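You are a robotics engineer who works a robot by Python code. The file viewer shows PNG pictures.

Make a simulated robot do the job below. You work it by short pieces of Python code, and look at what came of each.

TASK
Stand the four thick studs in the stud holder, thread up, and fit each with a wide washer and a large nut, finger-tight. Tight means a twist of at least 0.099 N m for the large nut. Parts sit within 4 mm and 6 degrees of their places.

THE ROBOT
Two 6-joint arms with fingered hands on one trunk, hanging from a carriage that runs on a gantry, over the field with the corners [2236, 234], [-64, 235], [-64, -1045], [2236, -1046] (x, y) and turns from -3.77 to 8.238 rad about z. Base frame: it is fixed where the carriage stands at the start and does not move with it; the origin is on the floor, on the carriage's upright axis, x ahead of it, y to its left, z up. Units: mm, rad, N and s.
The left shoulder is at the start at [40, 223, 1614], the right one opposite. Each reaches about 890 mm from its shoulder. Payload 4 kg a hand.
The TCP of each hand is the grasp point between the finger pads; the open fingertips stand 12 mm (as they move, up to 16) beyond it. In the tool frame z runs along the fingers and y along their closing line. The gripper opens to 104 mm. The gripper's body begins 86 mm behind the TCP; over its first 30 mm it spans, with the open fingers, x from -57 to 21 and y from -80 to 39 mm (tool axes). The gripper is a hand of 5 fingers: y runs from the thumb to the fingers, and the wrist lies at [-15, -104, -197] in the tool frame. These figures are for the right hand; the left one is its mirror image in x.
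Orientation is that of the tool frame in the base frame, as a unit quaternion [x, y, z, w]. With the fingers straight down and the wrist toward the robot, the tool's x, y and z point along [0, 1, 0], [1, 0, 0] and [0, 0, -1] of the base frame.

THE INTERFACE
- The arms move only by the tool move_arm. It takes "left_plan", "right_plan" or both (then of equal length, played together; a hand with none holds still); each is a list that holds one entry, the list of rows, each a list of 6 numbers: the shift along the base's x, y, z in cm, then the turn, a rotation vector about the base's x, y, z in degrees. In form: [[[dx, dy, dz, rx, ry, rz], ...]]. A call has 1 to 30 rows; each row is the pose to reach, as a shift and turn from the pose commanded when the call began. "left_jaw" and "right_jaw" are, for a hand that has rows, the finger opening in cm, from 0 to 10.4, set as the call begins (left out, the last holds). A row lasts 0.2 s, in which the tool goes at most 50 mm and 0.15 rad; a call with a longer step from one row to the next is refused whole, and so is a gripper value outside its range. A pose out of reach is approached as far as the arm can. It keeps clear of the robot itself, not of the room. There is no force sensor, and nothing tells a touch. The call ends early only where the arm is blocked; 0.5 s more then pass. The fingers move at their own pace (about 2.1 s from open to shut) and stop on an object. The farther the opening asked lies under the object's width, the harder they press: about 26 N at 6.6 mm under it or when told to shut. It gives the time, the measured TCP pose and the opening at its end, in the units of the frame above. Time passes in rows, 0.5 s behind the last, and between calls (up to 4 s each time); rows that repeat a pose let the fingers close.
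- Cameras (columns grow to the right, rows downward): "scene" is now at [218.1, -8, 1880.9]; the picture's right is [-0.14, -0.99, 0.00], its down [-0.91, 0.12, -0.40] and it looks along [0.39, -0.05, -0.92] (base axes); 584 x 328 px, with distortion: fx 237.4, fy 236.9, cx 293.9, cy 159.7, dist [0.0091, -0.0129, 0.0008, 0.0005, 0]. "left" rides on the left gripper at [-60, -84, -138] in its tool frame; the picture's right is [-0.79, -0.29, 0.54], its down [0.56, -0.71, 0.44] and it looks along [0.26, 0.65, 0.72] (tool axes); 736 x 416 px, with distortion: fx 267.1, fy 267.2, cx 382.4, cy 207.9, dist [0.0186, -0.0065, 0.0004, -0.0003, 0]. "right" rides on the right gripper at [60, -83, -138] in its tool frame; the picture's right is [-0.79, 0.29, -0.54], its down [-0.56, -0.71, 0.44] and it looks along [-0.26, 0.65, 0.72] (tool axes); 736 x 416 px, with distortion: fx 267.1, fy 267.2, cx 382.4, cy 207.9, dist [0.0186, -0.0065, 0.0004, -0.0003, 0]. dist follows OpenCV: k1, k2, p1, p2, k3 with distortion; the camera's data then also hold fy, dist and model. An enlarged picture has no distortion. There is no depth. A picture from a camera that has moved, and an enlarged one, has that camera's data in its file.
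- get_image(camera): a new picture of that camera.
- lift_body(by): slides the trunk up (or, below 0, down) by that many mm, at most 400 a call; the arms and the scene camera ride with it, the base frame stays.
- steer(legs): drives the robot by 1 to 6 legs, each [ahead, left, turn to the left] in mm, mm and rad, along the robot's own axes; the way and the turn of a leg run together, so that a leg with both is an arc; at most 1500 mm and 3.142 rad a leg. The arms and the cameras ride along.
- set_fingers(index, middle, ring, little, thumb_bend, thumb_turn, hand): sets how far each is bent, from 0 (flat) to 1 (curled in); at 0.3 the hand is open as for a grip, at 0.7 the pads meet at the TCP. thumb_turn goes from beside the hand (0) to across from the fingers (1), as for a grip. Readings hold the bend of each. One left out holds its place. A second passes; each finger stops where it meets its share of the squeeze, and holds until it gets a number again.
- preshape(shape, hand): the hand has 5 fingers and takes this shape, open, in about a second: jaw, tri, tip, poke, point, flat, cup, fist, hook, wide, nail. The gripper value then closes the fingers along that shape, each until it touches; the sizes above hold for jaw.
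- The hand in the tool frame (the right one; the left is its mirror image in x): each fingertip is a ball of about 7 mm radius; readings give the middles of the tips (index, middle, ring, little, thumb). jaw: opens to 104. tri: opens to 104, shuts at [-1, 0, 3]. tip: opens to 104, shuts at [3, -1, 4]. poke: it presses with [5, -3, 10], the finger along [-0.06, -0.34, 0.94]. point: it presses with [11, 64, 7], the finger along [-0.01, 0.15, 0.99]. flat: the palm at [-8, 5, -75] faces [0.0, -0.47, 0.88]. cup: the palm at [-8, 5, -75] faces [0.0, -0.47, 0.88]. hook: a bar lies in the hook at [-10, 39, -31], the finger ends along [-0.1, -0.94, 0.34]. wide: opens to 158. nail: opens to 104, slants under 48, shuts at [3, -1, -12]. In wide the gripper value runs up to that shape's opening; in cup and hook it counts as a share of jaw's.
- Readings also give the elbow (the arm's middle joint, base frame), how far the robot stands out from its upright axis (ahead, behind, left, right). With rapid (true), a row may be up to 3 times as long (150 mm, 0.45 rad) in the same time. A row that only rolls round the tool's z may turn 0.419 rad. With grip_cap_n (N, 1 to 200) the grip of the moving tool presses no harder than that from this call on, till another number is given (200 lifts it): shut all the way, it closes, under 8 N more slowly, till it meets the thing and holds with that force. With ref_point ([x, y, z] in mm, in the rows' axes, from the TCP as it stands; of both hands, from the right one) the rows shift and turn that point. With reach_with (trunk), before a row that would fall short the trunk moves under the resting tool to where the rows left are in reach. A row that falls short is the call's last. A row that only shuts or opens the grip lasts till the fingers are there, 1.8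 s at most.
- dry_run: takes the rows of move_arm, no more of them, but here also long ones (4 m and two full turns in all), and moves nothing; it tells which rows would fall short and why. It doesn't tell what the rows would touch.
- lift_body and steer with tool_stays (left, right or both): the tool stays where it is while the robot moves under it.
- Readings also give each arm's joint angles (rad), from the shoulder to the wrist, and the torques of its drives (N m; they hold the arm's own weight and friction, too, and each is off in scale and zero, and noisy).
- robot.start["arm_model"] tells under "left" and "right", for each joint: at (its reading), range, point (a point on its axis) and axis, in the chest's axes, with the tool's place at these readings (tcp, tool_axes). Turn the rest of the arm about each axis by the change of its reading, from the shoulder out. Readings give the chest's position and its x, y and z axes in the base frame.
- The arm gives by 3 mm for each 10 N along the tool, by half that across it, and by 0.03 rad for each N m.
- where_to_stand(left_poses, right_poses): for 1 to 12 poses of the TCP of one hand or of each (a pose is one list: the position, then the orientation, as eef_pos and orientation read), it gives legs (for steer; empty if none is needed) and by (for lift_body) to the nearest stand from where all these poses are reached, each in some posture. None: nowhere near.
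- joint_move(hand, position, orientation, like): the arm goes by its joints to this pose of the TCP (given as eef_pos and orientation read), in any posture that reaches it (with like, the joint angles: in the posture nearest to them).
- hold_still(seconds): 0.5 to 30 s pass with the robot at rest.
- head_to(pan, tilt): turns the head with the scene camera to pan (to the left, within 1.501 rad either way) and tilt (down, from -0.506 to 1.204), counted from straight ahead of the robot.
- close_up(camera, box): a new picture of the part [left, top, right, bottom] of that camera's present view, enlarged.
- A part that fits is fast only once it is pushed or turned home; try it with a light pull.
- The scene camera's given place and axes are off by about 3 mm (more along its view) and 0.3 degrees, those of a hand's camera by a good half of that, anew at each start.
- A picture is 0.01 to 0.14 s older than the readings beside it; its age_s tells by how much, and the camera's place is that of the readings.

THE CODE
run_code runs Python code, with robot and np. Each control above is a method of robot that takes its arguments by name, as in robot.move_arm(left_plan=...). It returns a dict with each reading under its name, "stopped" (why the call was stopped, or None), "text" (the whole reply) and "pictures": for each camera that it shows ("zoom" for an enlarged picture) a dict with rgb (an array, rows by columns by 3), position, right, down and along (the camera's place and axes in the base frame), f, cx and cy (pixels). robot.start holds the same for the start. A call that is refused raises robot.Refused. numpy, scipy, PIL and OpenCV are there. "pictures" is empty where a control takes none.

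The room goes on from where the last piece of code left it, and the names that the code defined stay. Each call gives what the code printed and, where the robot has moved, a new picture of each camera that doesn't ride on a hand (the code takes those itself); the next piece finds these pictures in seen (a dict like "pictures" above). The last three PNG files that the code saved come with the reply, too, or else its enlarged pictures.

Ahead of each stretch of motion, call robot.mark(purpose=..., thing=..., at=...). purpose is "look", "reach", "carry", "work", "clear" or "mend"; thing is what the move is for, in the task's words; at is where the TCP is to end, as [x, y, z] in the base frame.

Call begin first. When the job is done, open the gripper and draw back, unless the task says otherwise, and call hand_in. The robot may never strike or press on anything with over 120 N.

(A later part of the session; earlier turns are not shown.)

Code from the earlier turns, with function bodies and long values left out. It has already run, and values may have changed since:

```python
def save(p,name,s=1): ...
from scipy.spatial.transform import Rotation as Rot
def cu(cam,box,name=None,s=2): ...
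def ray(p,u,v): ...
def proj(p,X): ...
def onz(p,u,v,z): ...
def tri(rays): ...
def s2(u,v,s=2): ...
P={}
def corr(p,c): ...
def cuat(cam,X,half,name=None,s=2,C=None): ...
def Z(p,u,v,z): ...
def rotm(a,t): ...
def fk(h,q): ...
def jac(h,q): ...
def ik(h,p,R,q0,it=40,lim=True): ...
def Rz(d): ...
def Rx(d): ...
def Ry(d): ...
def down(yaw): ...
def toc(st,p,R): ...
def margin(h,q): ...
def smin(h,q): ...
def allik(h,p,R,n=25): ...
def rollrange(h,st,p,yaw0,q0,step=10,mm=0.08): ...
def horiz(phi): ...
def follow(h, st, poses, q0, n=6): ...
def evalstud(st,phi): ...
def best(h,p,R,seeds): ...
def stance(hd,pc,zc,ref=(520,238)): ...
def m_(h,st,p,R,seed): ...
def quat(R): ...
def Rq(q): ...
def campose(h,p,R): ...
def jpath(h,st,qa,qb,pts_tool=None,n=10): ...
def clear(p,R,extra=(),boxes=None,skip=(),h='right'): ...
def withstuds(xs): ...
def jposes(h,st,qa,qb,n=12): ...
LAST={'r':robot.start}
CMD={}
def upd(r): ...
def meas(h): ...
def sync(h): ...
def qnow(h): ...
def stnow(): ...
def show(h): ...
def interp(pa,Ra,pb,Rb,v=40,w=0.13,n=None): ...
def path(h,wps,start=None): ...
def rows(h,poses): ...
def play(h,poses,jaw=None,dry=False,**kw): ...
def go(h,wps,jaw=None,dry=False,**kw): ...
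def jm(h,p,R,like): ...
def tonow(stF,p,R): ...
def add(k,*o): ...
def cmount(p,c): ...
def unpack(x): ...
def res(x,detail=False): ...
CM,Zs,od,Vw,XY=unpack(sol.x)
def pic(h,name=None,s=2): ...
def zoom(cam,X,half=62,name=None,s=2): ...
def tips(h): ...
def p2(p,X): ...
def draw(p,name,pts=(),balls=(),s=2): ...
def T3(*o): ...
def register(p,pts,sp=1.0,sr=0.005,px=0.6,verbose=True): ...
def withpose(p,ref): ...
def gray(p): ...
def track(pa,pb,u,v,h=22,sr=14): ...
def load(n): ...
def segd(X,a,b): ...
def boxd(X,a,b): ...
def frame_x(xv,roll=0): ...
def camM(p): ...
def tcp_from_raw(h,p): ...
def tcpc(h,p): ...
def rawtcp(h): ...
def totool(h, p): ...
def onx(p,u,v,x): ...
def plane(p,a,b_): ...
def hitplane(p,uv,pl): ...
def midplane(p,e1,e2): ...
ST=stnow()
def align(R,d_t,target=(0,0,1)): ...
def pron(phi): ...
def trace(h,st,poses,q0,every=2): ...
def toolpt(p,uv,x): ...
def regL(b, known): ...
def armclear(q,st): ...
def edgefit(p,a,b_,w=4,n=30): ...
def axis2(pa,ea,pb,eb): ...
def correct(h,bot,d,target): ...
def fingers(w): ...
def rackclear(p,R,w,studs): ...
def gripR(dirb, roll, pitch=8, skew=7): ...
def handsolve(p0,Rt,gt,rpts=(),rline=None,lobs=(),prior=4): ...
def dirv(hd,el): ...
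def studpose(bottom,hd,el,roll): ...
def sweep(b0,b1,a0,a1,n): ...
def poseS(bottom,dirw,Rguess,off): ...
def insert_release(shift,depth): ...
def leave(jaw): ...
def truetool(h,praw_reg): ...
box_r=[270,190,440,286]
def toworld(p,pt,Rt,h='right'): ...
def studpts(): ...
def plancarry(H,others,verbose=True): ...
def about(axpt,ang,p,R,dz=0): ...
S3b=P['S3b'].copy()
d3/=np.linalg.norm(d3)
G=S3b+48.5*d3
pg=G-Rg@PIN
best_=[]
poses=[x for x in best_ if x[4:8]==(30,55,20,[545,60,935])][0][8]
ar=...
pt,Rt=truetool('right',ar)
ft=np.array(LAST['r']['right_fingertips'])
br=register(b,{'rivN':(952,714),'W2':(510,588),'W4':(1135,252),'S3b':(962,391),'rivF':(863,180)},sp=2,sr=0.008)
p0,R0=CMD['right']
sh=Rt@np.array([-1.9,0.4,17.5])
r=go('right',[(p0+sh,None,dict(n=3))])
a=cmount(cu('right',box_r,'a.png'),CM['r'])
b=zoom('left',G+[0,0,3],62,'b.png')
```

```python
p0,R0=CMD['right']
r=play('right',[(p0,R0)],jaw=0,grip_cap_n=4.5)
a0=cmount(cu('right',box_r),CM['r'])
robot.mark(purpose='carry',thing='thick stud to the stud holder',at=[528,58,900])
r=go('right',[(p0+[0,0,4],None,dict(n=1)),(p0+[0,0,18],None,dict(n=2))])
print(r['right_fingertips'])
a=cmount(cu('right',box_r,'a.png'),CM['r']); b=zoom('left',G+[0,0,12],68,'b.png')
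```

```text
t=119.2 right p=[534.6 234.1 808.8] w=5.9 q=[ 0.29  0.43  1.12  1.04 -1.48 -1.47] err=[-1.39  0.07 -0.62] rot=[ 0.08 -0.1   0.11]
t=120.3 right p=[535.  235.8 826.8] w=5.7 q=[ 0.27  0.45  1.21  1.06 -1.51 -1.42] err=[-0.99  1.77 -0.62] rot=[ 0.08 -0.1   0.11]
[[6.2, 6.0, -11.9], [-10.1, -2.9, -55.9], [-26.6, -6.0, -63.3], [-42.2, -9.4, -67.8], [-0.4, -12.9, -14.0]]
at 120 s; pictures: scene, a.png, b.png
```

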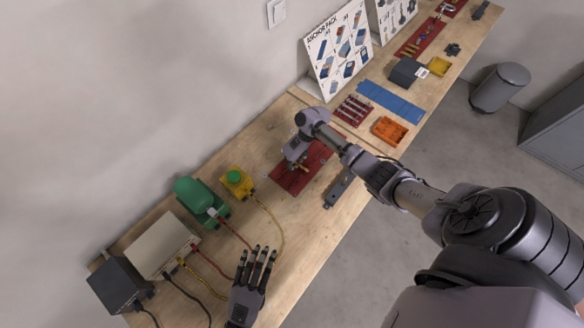

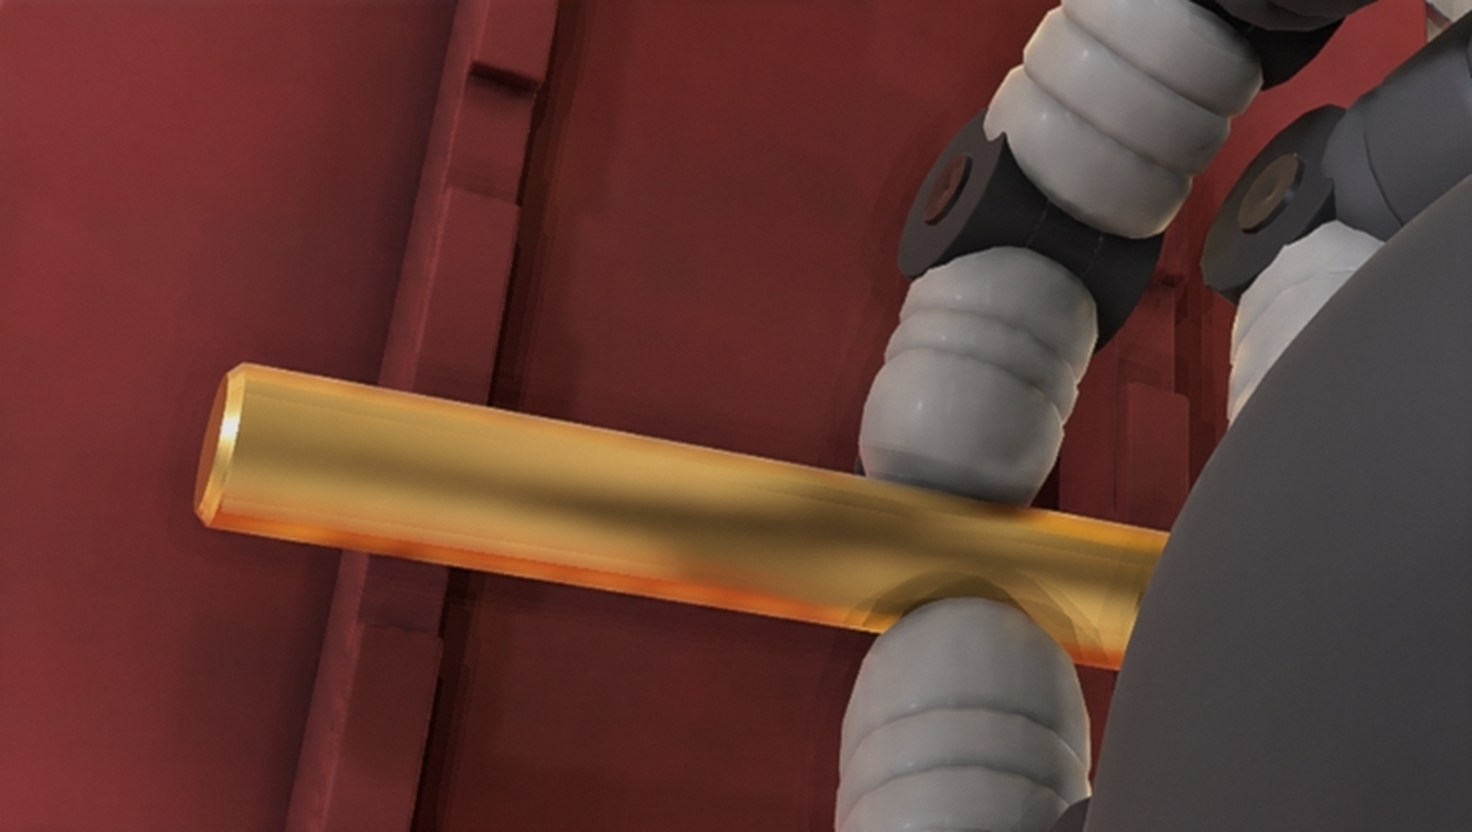

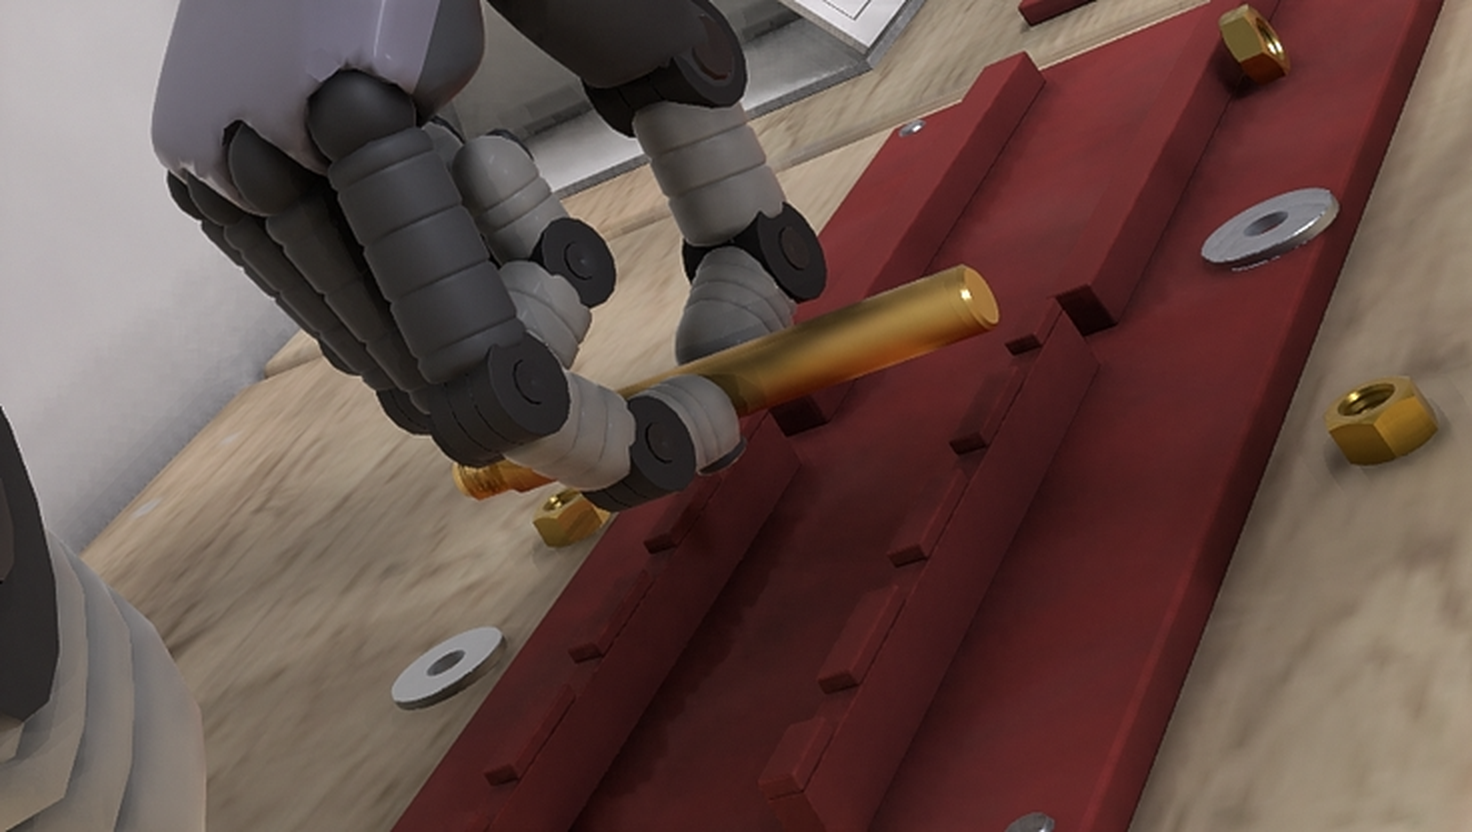

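```python
brz=register(b,{'W2':(447,663),'W4':(1270,224),'rivF':(912,128)},sp=0.7,sr=0.005)
pt3=pt+sh+[0,0,18-1.2]
ga=toworld(a,pt3,Rt)
A_=midplane(ga,edgefit(ga,(260,365),(840,473)),edgefit(ga,(225,530),(850,629)))
bot,e=T3((ga,215,445),(brz,980,296)); print(bot,e)
tip=hitplane(brz,(459,479),A_); print(tip,np.linalg.norm(tip-bot),(tip-bot)/np.linalg.norm(tip-bot))
dt=Rt.T@((tip-bot)/np.linalg.norm(tip-bot)); bt=Rt.T@(bot-pt3); print(bt,dt, bt+48*dt)
# after the last carry the stud settled by this much in the hand
dt=dt+np.array([0,-0.025,0.015]); dt/=np.linalg.norm(dt); bt=bt+np.array([1.2,1.5,0.5])
offI=np.array([1.6,-0.8,-2.6])
def plancarry(H,others,phi):
    p0,R0=CMD['right']; q0=qnow('right'); res_=[]
    pf,Rf=poseS(P[H]+[0,0,10],[0,0,1],pron(phi),offI)
    print('end',clear(pf-[0,0,37],Rf,boxes=withstuds(others)), trace('right',ST,[(pf-[0,0,37],Rf)],np.array([-0.7,0.4,1.4,-2.4,-1,1.7]),0))
    com0=p0+R0@(bt+48*dt); comf=pf+Rf@(bt+48*dt)
    for hd in (0,15,30):
      for el in (45,55):
        for roll in (0,20,35):
            Rv=gripR(-dirv(hd,el),roll,7,18)
            cv=com0*0.35+comf*0.65; cv[2]=comf[2]+14
            pv=cv-Rv@(bt+48*dt)
            poses=path('right',[(pv,Rv,dict(w=0.125)),(pf+[0,0,8],Rf,dict(w=0.125)),(pf,None,dict(n=1))])
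            t=trace('right',ST,poses,q0,0)
            if t[0]<0: continue
            cl=min(clear(p,R,studpts(),boxes=withstuds(others)) for p,R in poses[2:-2])
            res_.append((len(poses),t[0],t[1],t[2],cl[:2],hd,el,roll,poses))
    res_.sort(key=lambda x:(x[3]>0.3,x[0],x[3]))
    for x in res_[:10]: print(x[:8])
    return res_
RES=plancarry('H1',[703,642.7,582.6],-43)
```

```text
reg [ 0.09  0.59  0.02 -0.22 -0.15  0.03] res px [ 0.3  0.1 -0.7  0.2  0.5 -0.2]
[540.36 183.57 835.97] [0.21032496542267953, 0.210324965422757]
[533.8  283.83 837.9 ] 100.49065552498368 [-0.07  1.    0.02]
[ 49.13 -16.73  -3.62] [-0.93  0.35 -0.13] [ 4.5  -0.14 -9.7 ]
end (7.6, 'table', (np.float64(60.0), np.float64(-83.0), np.float64(-138.0))) (0.16, np.float64(0.357), np.float64(0.3), array([-0.65,  0.33,  1.32, -2.7 , -0.99,  1.89]))
(21, 0.25, np.float64(0.193), np.float64(0.29), (16.7, 'holder'), 15, 55, 0)
(22, 0.25, np.float64(0.217), np.float64(0.27), (16.6, 'holder'), 30, 55, 20)
(22, 0.25, np.float64(0.182), np.float64(0.3), (16.6, 'holder'), 15, 45, 0)
(24, 0.25, np.float64(0.268), np.float64(0.21), (16.5, 'holder'), 15, 55, 20)
(24, 0.25, np.float64(0.261), np.float64(0.24), (16.5, 'holder'), 30, 55, 35)
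(24, 0.25, np.float64(0.223), np.float64(0.29), (16.5, 'holder'), 30, 45, 35)
(25, 0.25, np.float64(0.24), np.float64(0.2), (16.4, 'holder'), 0, 45, 0)
(25, 0.25, np.float64(0.263), np.float64(0.22), (16.3, 'rack'), 0, 55, 0)
(25, 0.25, np.float64(0.23), np.float64(0.25), (16.5, 'holder'), 15, 45, 20)
(28, 0.25, np.float64(0.272), np.float64(0.18), (16.3, 'holder'), 0, 45, 20)
at 120 s; pictures: none, as the robot has not moved
```

```python
poses=[x for x in RES if x[5:8]==(15,55,20)][0][8]
p0,R0=CMD['right']
poses=interp(p0,R0,*poses[0],n=2)[:1]+poses
r=play('right',poses); print(r['right_fingertips'])
a=pic('right','d.png'); az=cmount(cu('right',[235,190,395,280],'a.png'),CM['r']); b=zoom('left',P['H1']+[0,0,15],68,'b.png')
```

```text
t=125.7 right p=[527.   59.2 897.7] w=5.3 q=[-0.73  0.37  1.49 -2.61 -0.92  1.82] err=[-1.42  0.38 -1.27] rot=[-0.04  0.05 -0.04]
[[6.2, 6.0, -11.9], [-10.1, -2.9, -55.9], [-26.6, -6.0, -63.3], [-42.2, -9.4, -67.8], [-0.4, -12.9, -14.0]]
at 126 s; pictures: scene, d.png, a.png, b.png
```

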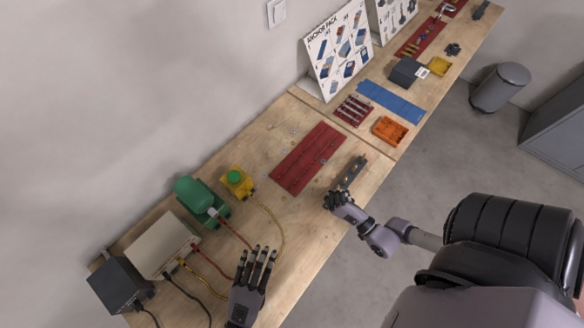

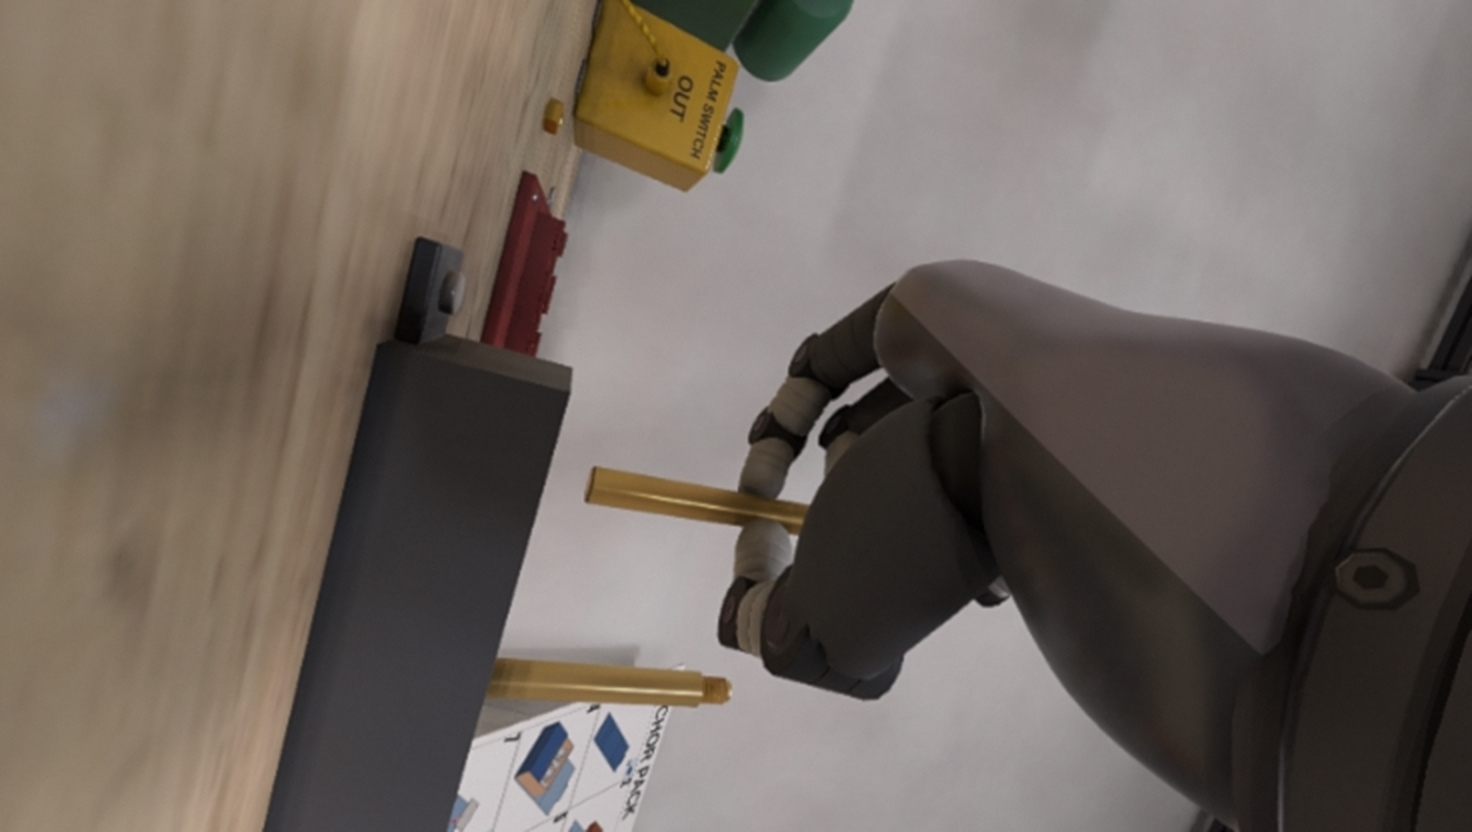

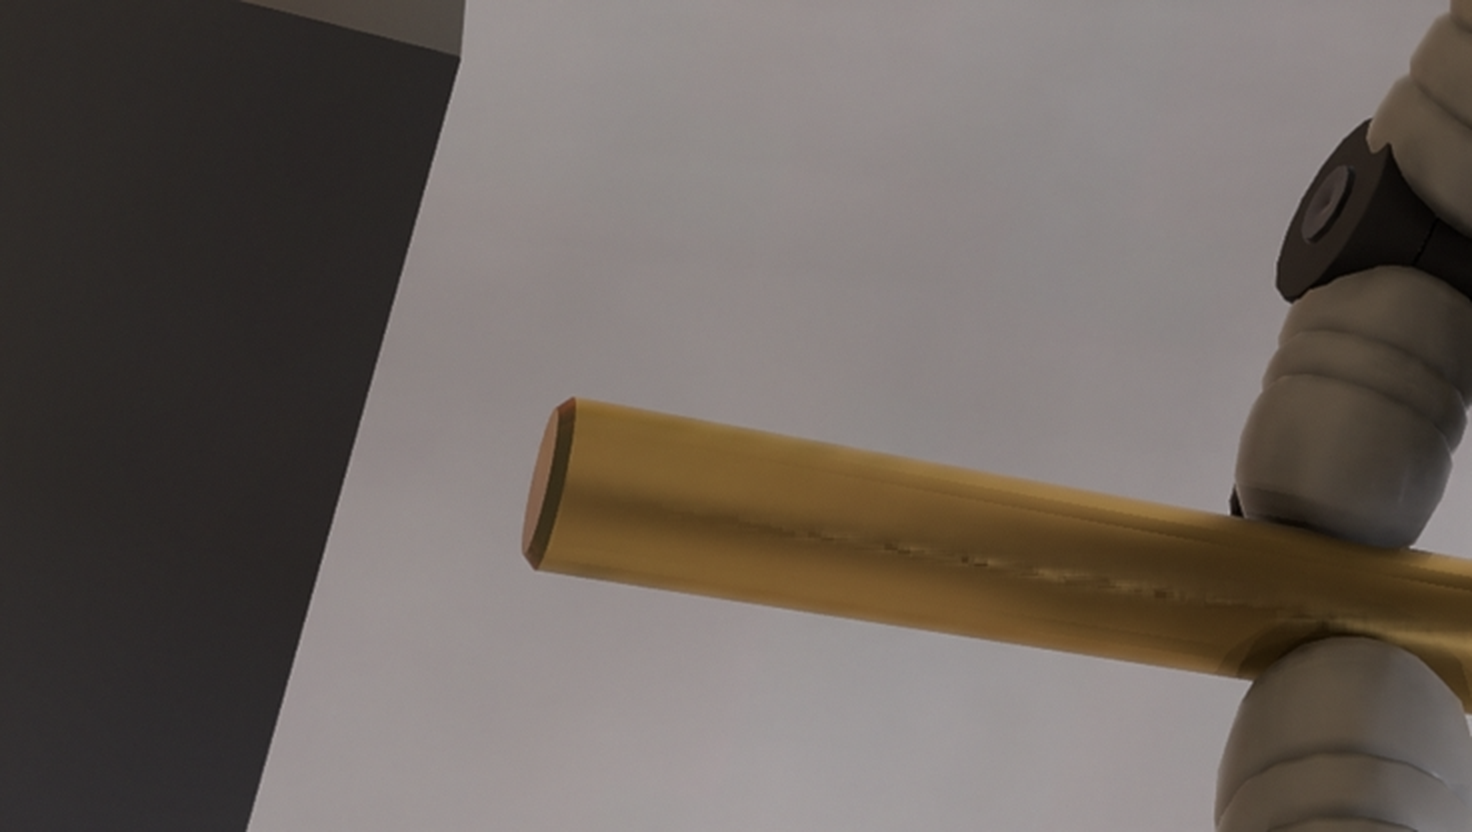

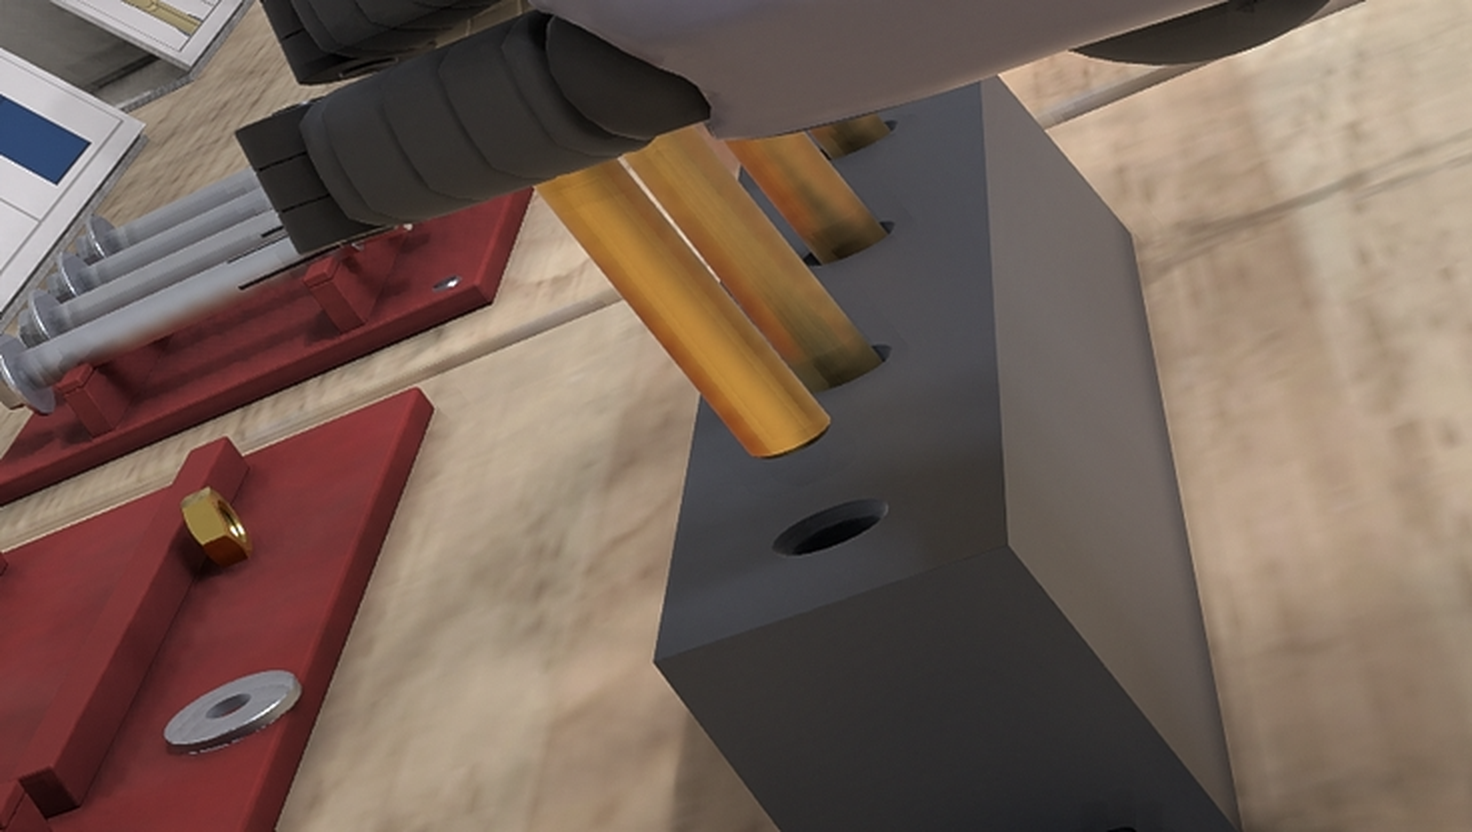

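```python
P['T2']=np.array([582.6,52.66,904.2])
ar=register(a,{'cNR':(570,392),'cNL':(571,368),'cNRb':(377,345),'T2':(730,691),'rivN':(535,197),'pNR':(534,173)},sp=2,sr=0.006)
azr=withpose(az,ar)
brz=register(b,{'H1':(830,528),'cNR':(1008,546),'cNL':(655,661),'W4':(232,706)},sp=1,sr=0.005)
eb=[((548,200),(745,445)),((632,178),(822,408))]
X,d=axis2(azr,[((600,401),(1200,510)),((560,573),(1220,676))],brz,eb)
bot=hitplane(azr,(543,482),midplane(brz,*[edgefit(brz,*e) for e in eb])); print(bot,np.degrees(d[:2]),T3((azr,543,482),(brz,793,438)))
pt,Rt=truetool('right',ar); print(pt-CMD['right'][0])
p1,R1=correct('right',bot,d,P['H1']+[0,0,2.5])
print(clear(p1+pt-CMD['right'][0]-[0,0,30],R1,boxes=withstuds([703,642.7,582.6])))
```

```text
reg [ 0.94  0.41 -0.04 -0.02  0.31 -0.19] res px [ 0.6  0.4  1.2 -0.3 -0.9 -0.2 -0.7 -0.4 -0.4  0.2  0.2  0.5]
reg [-0.31 -1.36  0.22 -0.06 -0.04  0.21] res px [ 0.3  0.   0.  -0.3  0.1  0.  -0.5  0.3]
[523.35  49.88 845.15] [-0.76  1.12] (array([523.38,  49.81, 845.28]), [0.1456214939830313, 0.1456214939832473])
[ 1.7  -0.68 -2.23]
(5.2, 'table', (np.float64(60.0), np.float64(-83.0), np.float64(-138.0)))
at 126 s; pictures: none, as the robot has not moved
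```

```python
offt=pt-CMD['right'][0]
r=go('right',[(p1,R1,dict(n=2))])
a=pic('right','d.png'); az=cmount(cu('right',[235,190,395,280],'a.png'),CM['r']); b=zoom('left',P['H1']+[0,0,15],68,'b.png')
```

```text
t=126.5 right p=[527.9  60.4 889.3] w=4.9 q=[-0.7   0.36  1.43 -2.64 -0.96  1.86] err=[-0.38 -0.13 -1.62] rot=[ 0.01  0.09 -0.15]
at 127 s; pictures: scene, d.png, a.png, b.png
```

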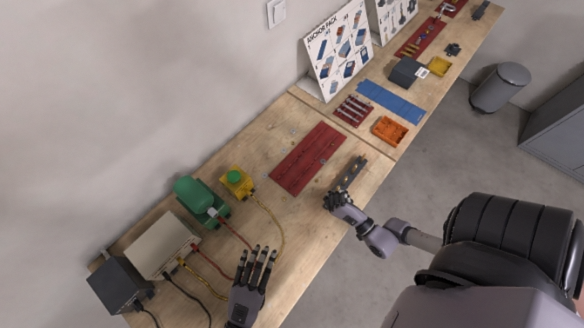

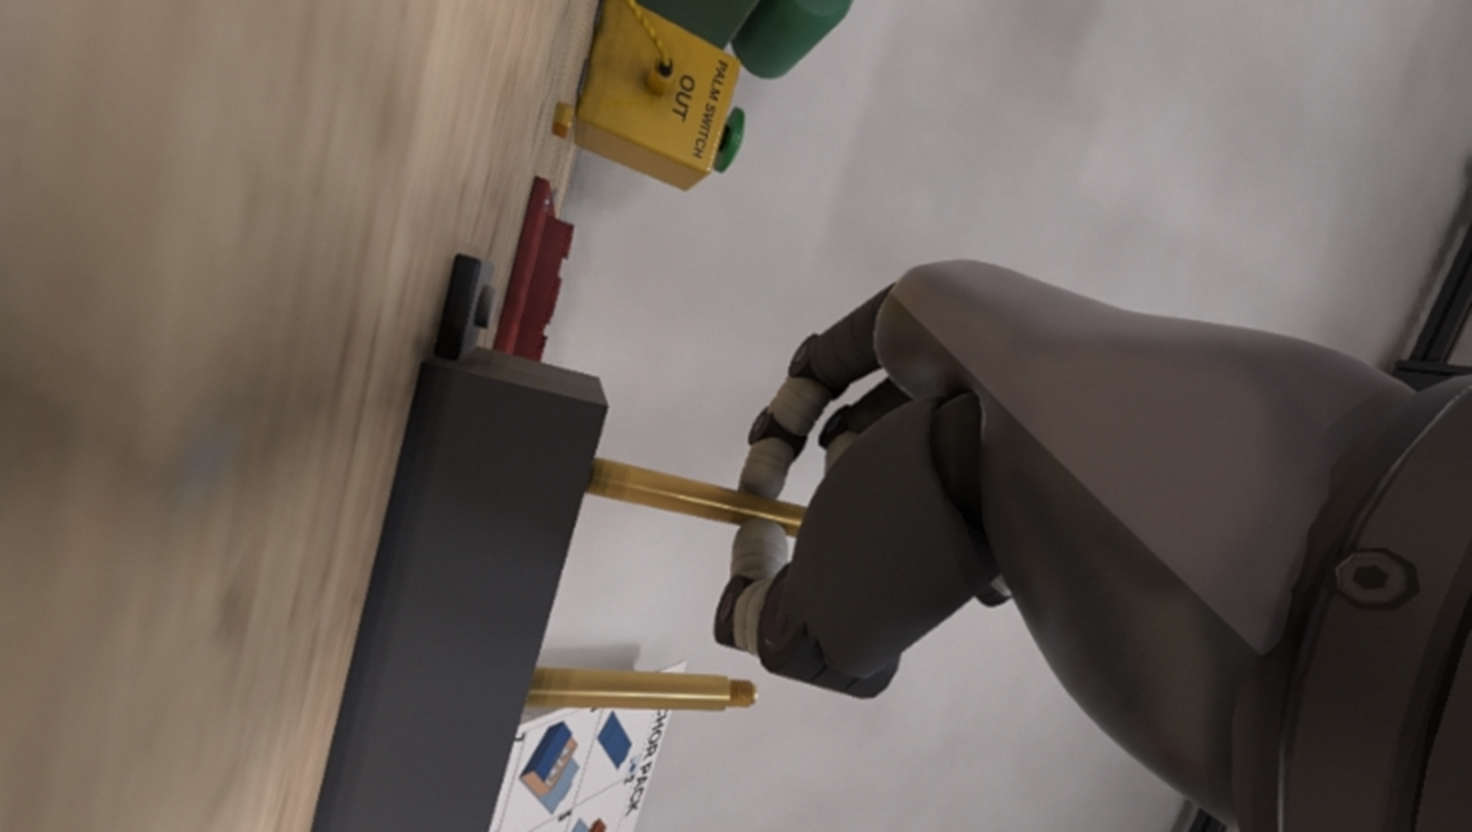

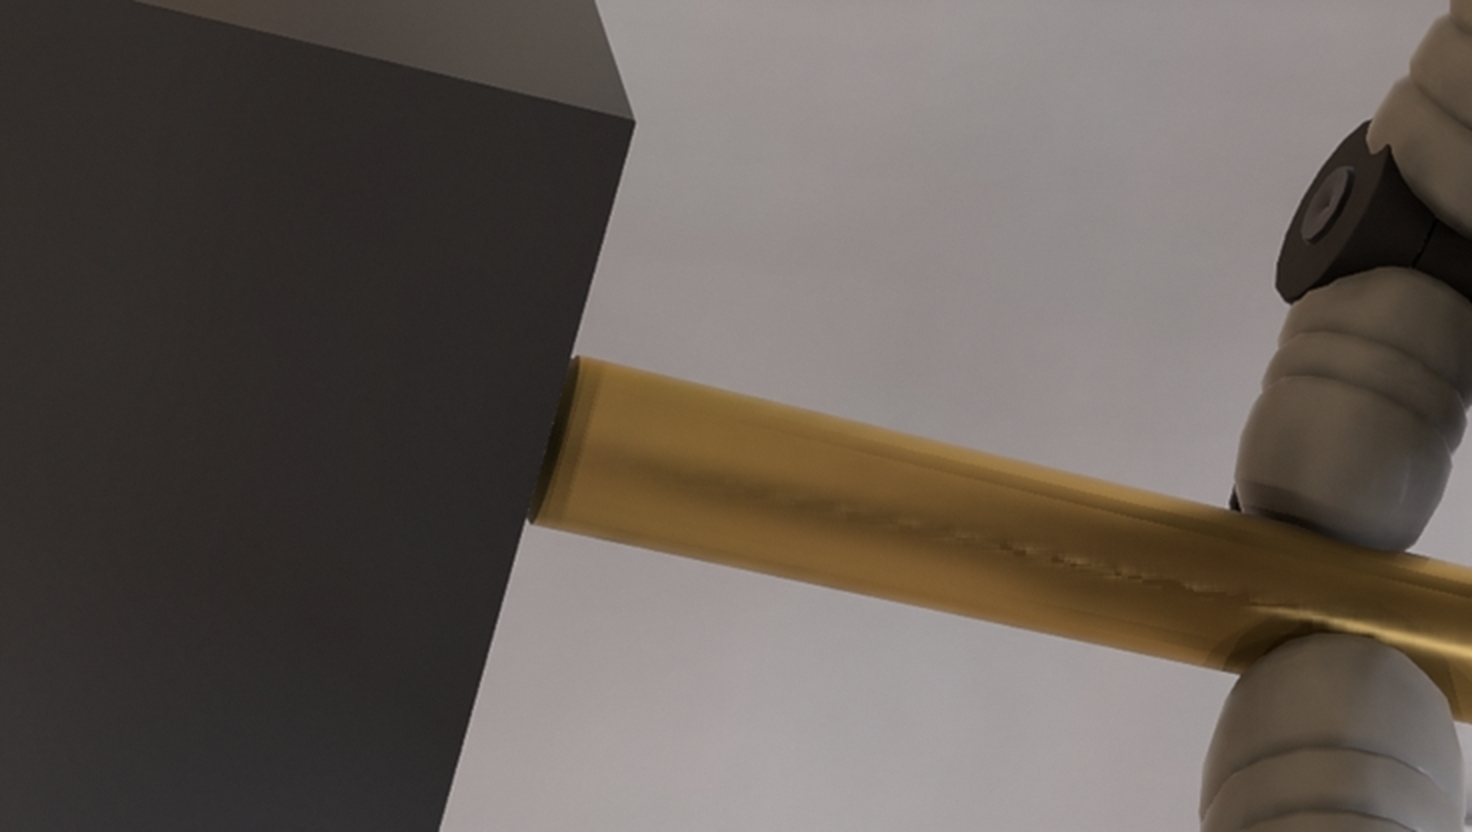

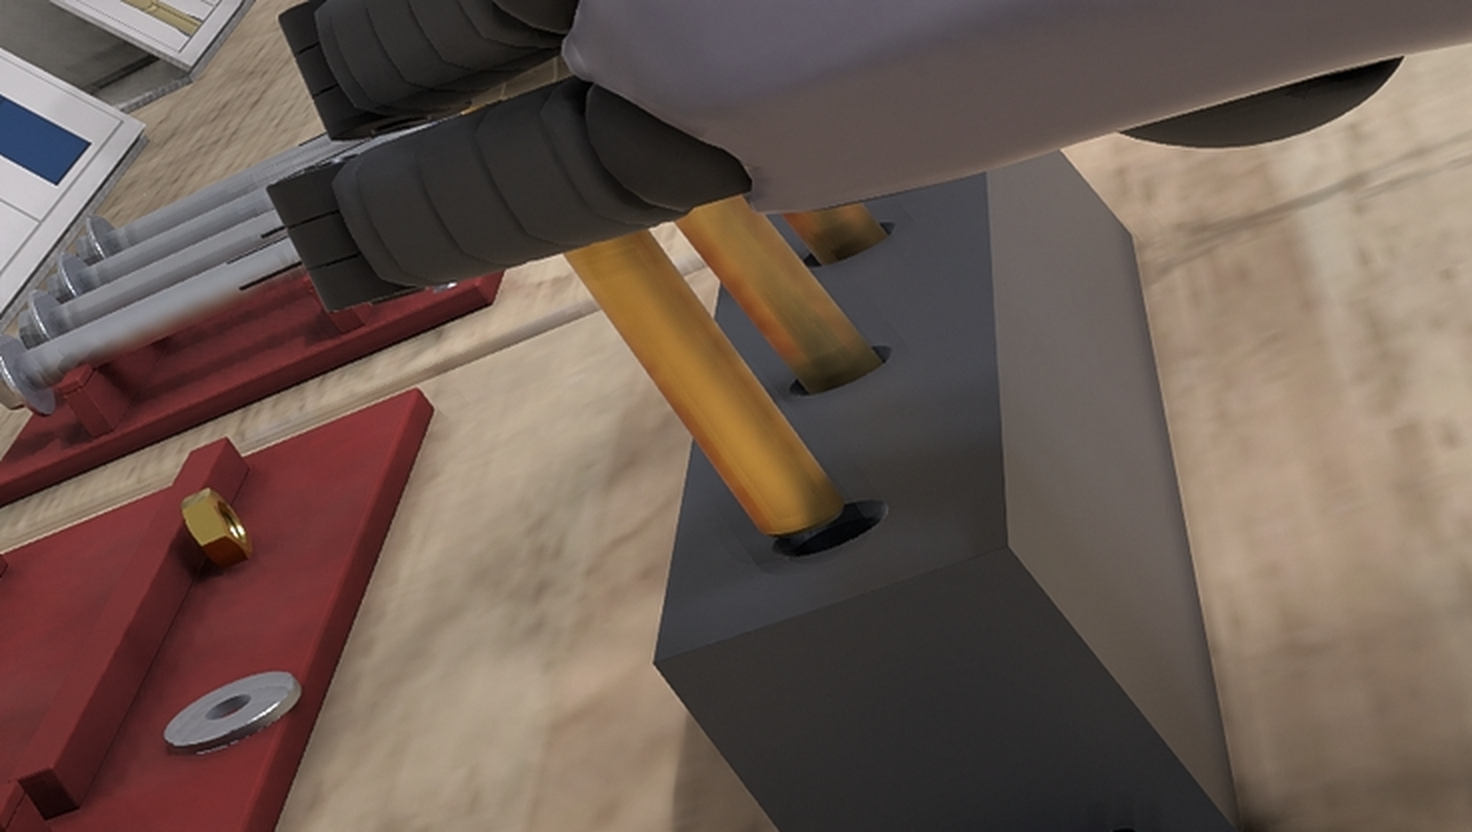

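```python
ar=register(a,{'cNR':(607,406),'cNL':(599,378),'cNRb':(423,362),'T2':(755,694),'rivN':(548,201),'pNR':(546,179)},sp=2,sr=0.006)
azr=withpose(az,ar)
brz=register(b,{'H1':(830,529),'cNR':(1008,547),'cNL':(655,662),'W4':(232,707)},sp=1,sr=0.005)
eb=[((575,268),(757,522)),((655,240),(836,488))]
X,d=axis2(azr,[((610,362),(1200,503)),((560,529),(1200,666))],brz,eb)
bot=hitplane(azr,(547,438),midplane(brz,*[edgefit(brz,*e) for e in eb])); print(bot,np.degrees(d[:2]),T3((azr,547,438),(brz,807,517)))
pt,Rt=truetool('right',ar); print(pt-CMD['right'][0], LAST['r']['right_fingertips'])
```

```text
reg [ 1.89  0.57  0.49 -0.1   0.17 -0.21] res px [ 1.5  0.2  0.6 -0.4 -1.3  0.2 -0.8 -0.6 -0.7  0.7  0.7  0.2]
reg [-0.28 -1.35  0.24 -0.06 -0.06  0.19] res px [ 0.2  0.   0.  -0.3  0.1  0.  -0.5  0.2]
[521.    54.01 836.81] [ 1.94 -1.92] (array([520.97,  53.67, 836.96]), [0.1995844982795667, 0.19958449827969793])
[ 1.77 -1.38 -2.24] [[6.2, 6.0, -11.9], [-10.1, -2.9, -55.9], [-26.0, -4.5, -63.5], [-43.6, -8.1, -68.6], [0.5, -12.5, -12.6]]
at 127 s; pictures: none, as the robot has not moved
```

```python
offt=pt-CMD['right'][0]
p1,R1=correct('right',bot-offt,d,P['H1']+[0,0,2.0]-offt)
axc=P['H1']-offt
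poses=[(p1,R1),(p1-[0,0,2.5],R1),(p1-[0,0,7],R1)]+[about(axc,3*k/4,p1,R1,-7-22*k/4) for k in range(1,5)]
print(clear(poses[-1][0]+offt,poses[-1][1],boxes=withstuds([703,642.7,582.6])), clear(poses[-1][0]+offt,poses[-1][1],boxes=withstuds([703,642.7,582.6]),skip=('table',)),trace('right',ST,poses,qnow('right'),0))
if clear(poses[-1][0]+offt,poses[-1][1],boxes=withstuds([703,642.7,582.6]))[0]>3:
    robot.mark(purpose='carry',thing='thick stud into the stud holder',at=poses[-1][0].round().tolist())
    r=play('right',poses); print(r['right_fingertips'])
    a=pic('right','a.png'); c=zoom('scene',P['H2']+[0,0,30],49,'c.png')
```

```text
(8.9, 'holder', (np.float64(0.0), np.float64(-36.0), np.float64(-20.0))) (8.9, 'holder', (np.float64(0.0), np.float64(-36.0), np.float64(-20.0))) (0.12, np.float64(0.356), np.float64(0.05), array([-0.65,  0.36,  1.33, -2.74, -0.97,  1.92]))
t=128.4 right p=[527.9  61.9 860.5] w=4.9 q=[-0.65  0.36  1.32 -2.74 -0.97  1.92] err=[ 0.26  0.62 -1.2 ] rot=[-0.05  0.06 -0.09]
[[6.2, 6.0, -11.9], [-10.1, -2.9, -55.9], [-26.0, -4.5, -63.5], [-43.6, -8.1, -68.6], [0.5, -12.5, -12.6]]
at 128 s; pictures: scene, a.png, c.png
```

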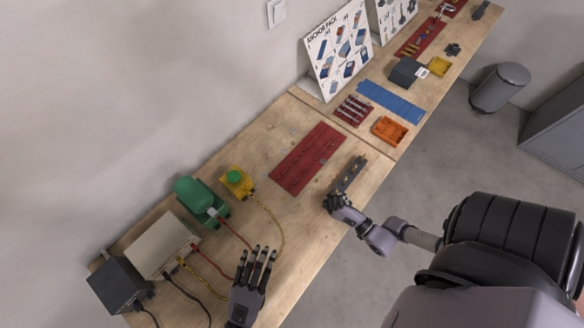

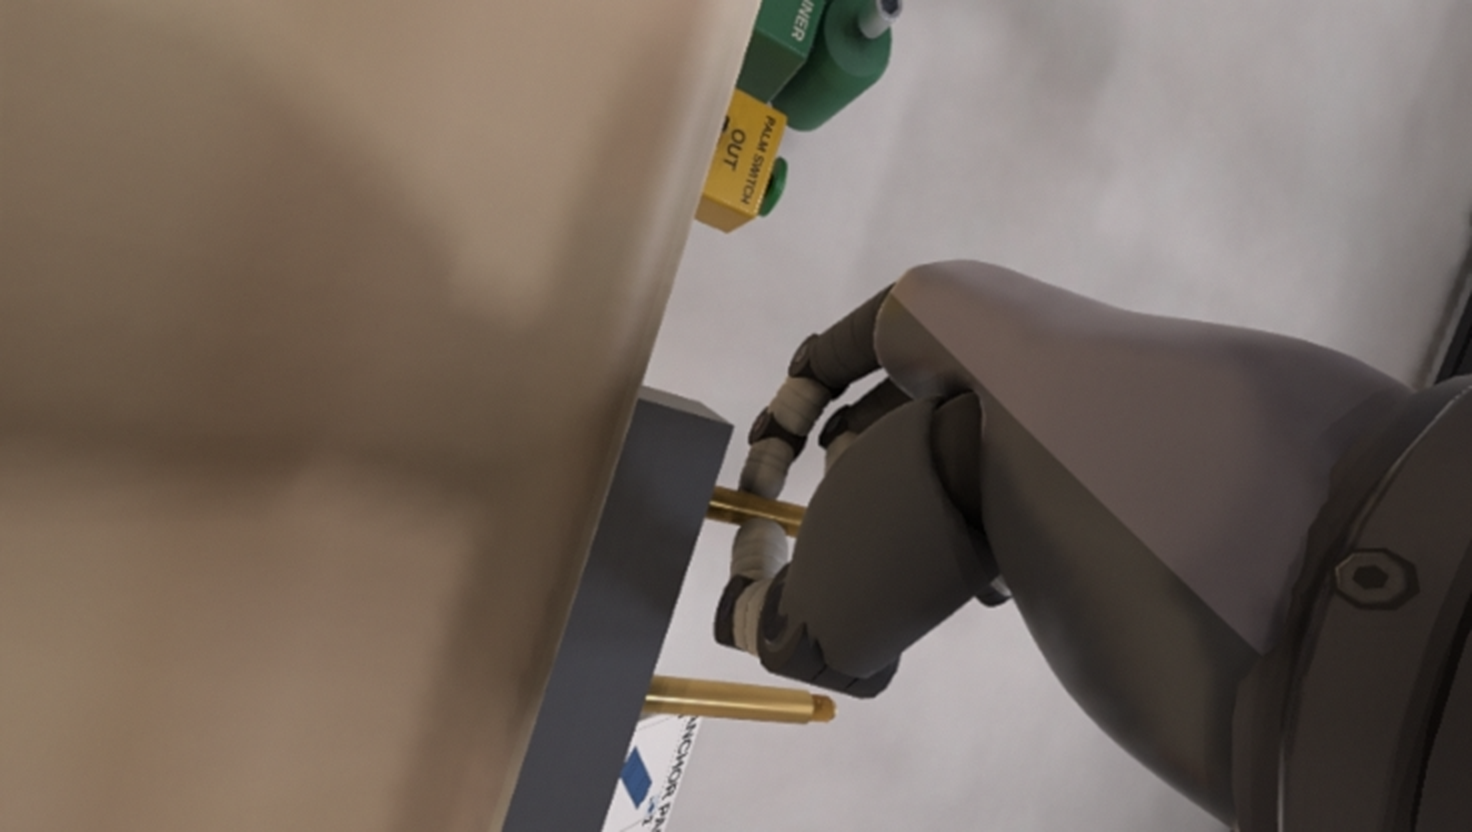

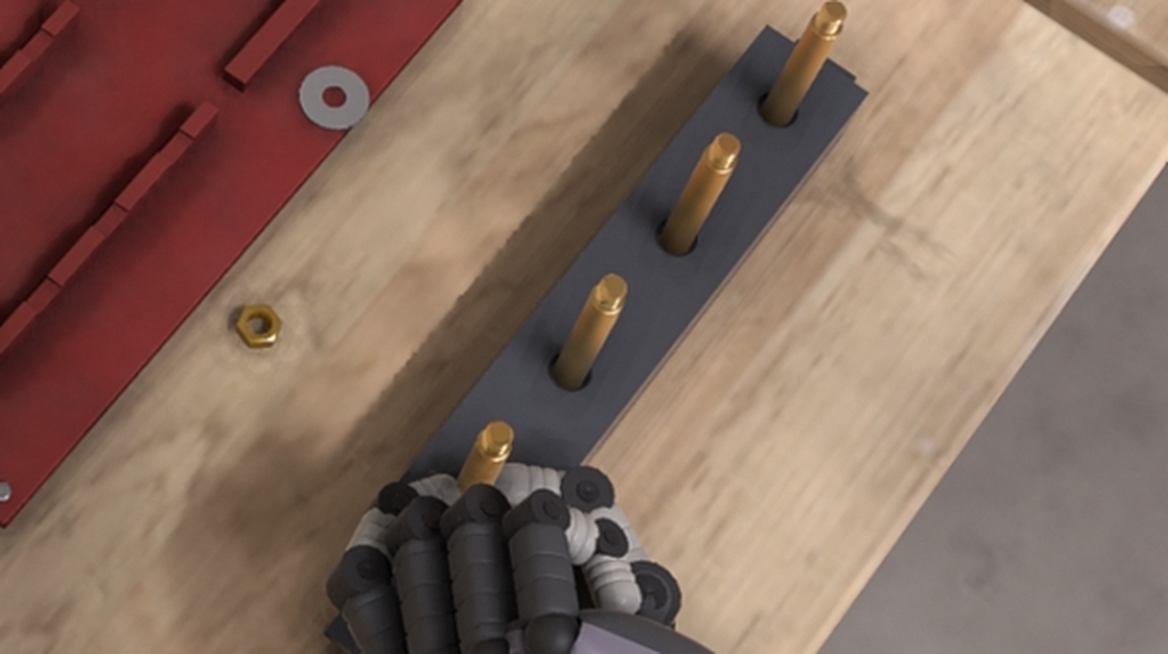

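```python
import time
t0=time.time()
def rr(pc,step=15,mm=0.1,sm=0.12):
    # roll range with the TCP at pc (chest axes); yaw counted in chest axes
    st=(0,0,0,0); best=(0,0,0)
    seeds=[np.array([0.3,0.3,1.3,1.0,-1.3,-1.0]),np.array([0.3,0.3,1.3,0,-0.5,0]),np.array([0.3,0.3,1.3,-1.5,-1.0,1.5])]
    for y0,sd in ((60,seeds[0]),(0,seeds[1]),(-60,seeds[2])):
        q0,ok=ik('right',np.array(pc,float),down(y0),sd)
        if not ok or margin('right',q0)<mm or smin('right',q0)<sm: continue
        res=[]; mx=0
        for sg in(1,-1):
            q=q0.copy(); y=y0
            for k in range(30):
                qn,ok=ik('right',np.array(pc,float),down(y+sg*step),q,it=12)
                if not ok or margin('right',qn)<mm or smin('right',qn)<sm: break
                mx=max(mx,np.abs(qn-q).max()/np.radians(step)); q=qn;y+=sg*step
            res.append(y)
        if res[0]-res[1]>best[0]: best=(res[0]-res[1],res[1],res[0],round(mx,1))
        break
    return best
print([toc(ST,P[h]+[0,0,60],np.eye(3))[0].round() for h in('H1','H2','H3','H4')])
for cz in (-500,-560,-620):
    print('cz',cz)
    for cx in (150,250,350,450):
        print(cx,[ (cy,)+rr((cx,cy,cz))[1:] for cy in (-520,-440,-360,-280,-200,-120)])
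print(time.time()-t0)
```

```text
[array([ 258., -362., -503.]), array([ 256., -422., -503.]), array([ 255., -482., -503.]), array([ 254., -542., -503.])]
cz -500
150 [(-520, 0, 0), (-440, -105, -60, np.float64(0.8)), (-360, -120, -45, np.float64(0.8)), (-280, 0, 0), (-200, 0, 0), (-120, 0, 0)]
250 [(-520, -120, -60, np.float64(0.9)), (-440, -105, -30, np.float64(0.8)), (-360, -105, 120, np.float64(1.7)), (-280, -30, 105, np.float64(1.0)), (-200, 15, 90, np.float64(0.8)), (-120, 0, 0)]
350 [(-520, -120, 105, np.float64(2.4)), (-440, -105, 105, np.float64(1.7)), (-360, -105, 105, np.float64(1.2)), (-280, -60, 105, np.float64(1.0)), (-200, 15, 90, np.float64(0.9)), (-120, 60, 90, np.float64(0.7))]
450 [(-520, -165, 75, np.float64(1.6)), (-440, -120, 105, np.float64(1.3)), (-360, -120, 105, np.float64(1.1)), (-280, -105, 90, np.float64(1.1)), (-200, 0, 90, np.float64(0.9)), (-120, 45, 90, np.float64(0.8))]
cz -560
150 [(-520, 60, 165, np.float64(1.1)), (-440, -135, -45, np.float64(0.8)), (-360, 60, 135, np.float64(1.1)), (-280, -45, 120, np.float64(1.4)), (-200, 15, 105, np.float64(0.8)), (-120, 0, 0)]
250 [(-520, 45, 135, np.float64(1.1)), (-440, -120, 135, np.float64(2.1)), (-360, -120, 120, np.float64(1.4)), (-280, -60, 120, np.float64(1.2)), (-200, 15, 105, np.float64(0.8)), (-120, 60, 105, np.float64(0.8))]
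350 [(-520, -135, 120, np.float64(2.0)), (-440, -120, 120, np.float64(1.6)), (-360, -120, 105, np.float64(1.2)), (-280, -120, 105, np.float64(1.2)), (-200, 0, 105, np.float64(1.0)), (-120, 45, 105, np.float64(0.8))]
450 [(-520, -135, 60, np.float64(1.6)), (-440, -165, 90, np.float64(1.4)), (-360, -150, 120, np.float64(1.2)), (-280, -135, 120, np.float64(1.2)), (-200, -15, 120, np.float64(1.3)), (-120, 30, 120, np.float64(0.9))]
cz -620
150 [(-520, 30, 150, np.float64(0.8)), (-440, 45, 165, np.float64(0.9)), (-360, -150, 150, np.float64(2.3)), (-280, -150, 135, np.float64(2.2)), (-200, 0, 120, np.float64(1.4)), (-120, 45, 120, np.float64(0.8))]
250 [(-520, -165, 135, np.float64(2.7)), (-440, -150, 135, np.float64(2.0)), (-360, -135, 135, np.float64(1.6)), (-280, -150, 120, np.float64(1.6)), (-200, 0, 120, np.float64(1.3)), (-120, 45, 120, np.float64(0.8))]
350 [(-520, -165, 75, np.float64(2.0)), (-440, -165, 150, np.float64(1.7)), (-360, -150, 135, np.float64(1.4)), (-280, -150, 120, np.float64(1.4)), (-200, -15, 120, np.float64(1.6)), (-120, 30, 135, np.float64(0.9))]
450 [(-520, -105, 30, np.float64(1.8)), (-440, -135, 60, np.float64(1.6)), (-360, -135, 90, np.float64(1.5)), (-280, -135, 120, np.float64(1.5)), (-200, -45, 135, np.float64(1.6)), (-120, 30, 135, np.float64(1.0))]
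3.2287099361419678
at 128 s; pictures: none, as the robot has not moved
```

```python
t0=time.time(); out=[]
for hd in (91.4,78):
  for X in (215,250,285):
    for Y in (-214,-250,-285):
      for Zc in (1450,1490):
        st=(X,Y,Zc,hd)
        R_=[rr(toc(st,P[h]+[0,0,60],np.eye(3))[0],step=10,mm=0.08,sm=0.1) for h in('H1','H2','H3','H4')]
        n3=max(m_('right',st,np.r_[P['N3'][:2],795],down(y),np.array([0.6,0.3,0.6,-1,-0.8,1]))[0] for y in (15,30,45))
        out.append((min(x[0] for x in R_),st,[(x[1],x[2],float(x[3]) if len(x)>3 else 0) for x in R_],round(float(n3),2)))
for o in sorted(out,key=lambda o:-o[0])[:24]: print(o)
print(time.time()-t0)
```

```text
(280, (215, -285, 1490, 78), [(-150, 130, 1.4), (-150, 130, 1.3), (-160, 160, 1.3), (-170, 110, 1.4)], -1.0)
(270, (215, -214, 1490, 91.4), [(-140, 130, 1.3), (-140, 130, 1.5), (-140, 140, 1.9), (-150, 140, 2.5)], 0.08)
(260, (215, -250, 1490, 91.4), [(-140, 120, 1.3), (-140, 130, 1.4), (-140, 130, 1.7), (-150, 140, 2.2)], -1.0)
(260, (215, -285, 1490, 91.4), [(-140, 120, 1.3), (-140, 120, 1.4), (-150, 130, 1.6), (-170, 150, 1.9)], -1.0)
(260, (250, -214, 1490, 91.4), [(-140, 120, 1.4), (-140, 130, 1.3), (-140, 130, 1.6), (-140, 140, 2.1)], 0.17)
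(260, (250, -250, 1490, 91.4), [(-140, 120, 1.4), (-140, 120, 1.3), (-140, 130, 1.5), (-150, 130, 1.9)], -1.0)
(260, (250, -285, 1490, 91.4), [(-140, 120, 1.3), (-140, 120, 1.3), (-140, 130, 1.5), (-150, 130, 1.8)], -1.0)
(240, (215, -250, 1450, 91.4), [(-130, 120, 1.1), (-120, 120, 1.4), (-130, 120, 1.8), (-130, 130, 2.4)], 0.2)
(240, (215, -285, 1450, 91.4), [(-130, 110, 1.1), (-130, 120, 1.3), (-130, 120, 1.6), (-140, 120, 2.0)], -1.0)
(240, (250, -250, 1450, 91.4), [(-130, 110, 1.2), (-130, 120, 1.2), (-120, 120, 1.5), (-130, 130, 2.0)], 0.27)
(240, (250, -285, 1450, 91.4), [(-130, 110, 1.2), (-130, 120, 1.2), (-130, 120, 1.4), (-130, 120, 1.8)], -1.0)
(190, (250, -214, 1450, 91.4), [(-70, 120, 1.2), (-130, 120, 1.2), (-120, 130, 1.7), (-130, 130, 2.4)], 0.45)
(190, (285, -285, 1490, 91.4), [(-70, 120, 1.4), (-140, 120, 1.3), (-140, 120, 1.3), (-150, 130, 1.6)], -1.0)
(180, (215, -214, 1490, 78), [(-60, 120, 1.4), (-140, 120, 1.3), (-140, 120, 1.3), (-150, 130, 1.5)], -1.0)
(180, (215, -250, 1490, 78), [(-60, 120, 1.4), (-140, 120, 1.3), (-150, 130, 1.3), (-170, 150, 1.5)], -1.0)
(170, (285, -250, 1490, 91.4), [(-50, 120, 1.5), (-140, 120, 1.3), (-140, 130, 1.4), (-140, 130, 1.7)], -1.0)
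(160, (285, -214, 1490, 91.4), [(-40, 120, 1.5), (-140, 120, 1.3), (-140, 130, 1.4), (-140, 130, 1.8)], 0.21)
(150, (285, -285, 1450, 91.4), [(-40, 110, 1.3), (-130, 110, 1.1), (-130, 120, 1.3), (-130, 120, 1.6)], -1.0)
(150, (215, -214, 1450, 78), [(-40, 110, 1.3), (-130, 110, 1.1), (-130, 120, 1.2), (-130, 120, 1.5)], -1.0)
(150, (215, -250, 1450, 78), [(-40, 110, 1.3), (-130, 110, 1.1), (-130, 110, 1.2), (-130, 120, 1.4)], -1.0)
(150, (215, -285, 1450, 78), [(-40, 110, 1.3), (-130, 110, 1.2), (-130, 110, 1.2), (-150, 120, 1.3)], -1.0)
(140, (285, -250, 1450, 91.4), [(-30, 110, 1.3), (-130, 120, 1.1), (-120, 120, 1.3), (-130, 120, 1.7)], 0.3)
(140, (250, -214, 1490, 78), [(-20, 120, 1.6), (-140, 120, 1.4), (-140, 120, 1.3), (-150, 130, 1.4)], -1.0)
(140, (250, -250, 1490, 78), [(-20, 120, 1.6), (-140, 120, 1.4), (-140, 120, 1.3), (-160, 130, 1.4)], -1.0)
14.901279926300049
at 128 s; pictures: none, as the robot has not moved
```

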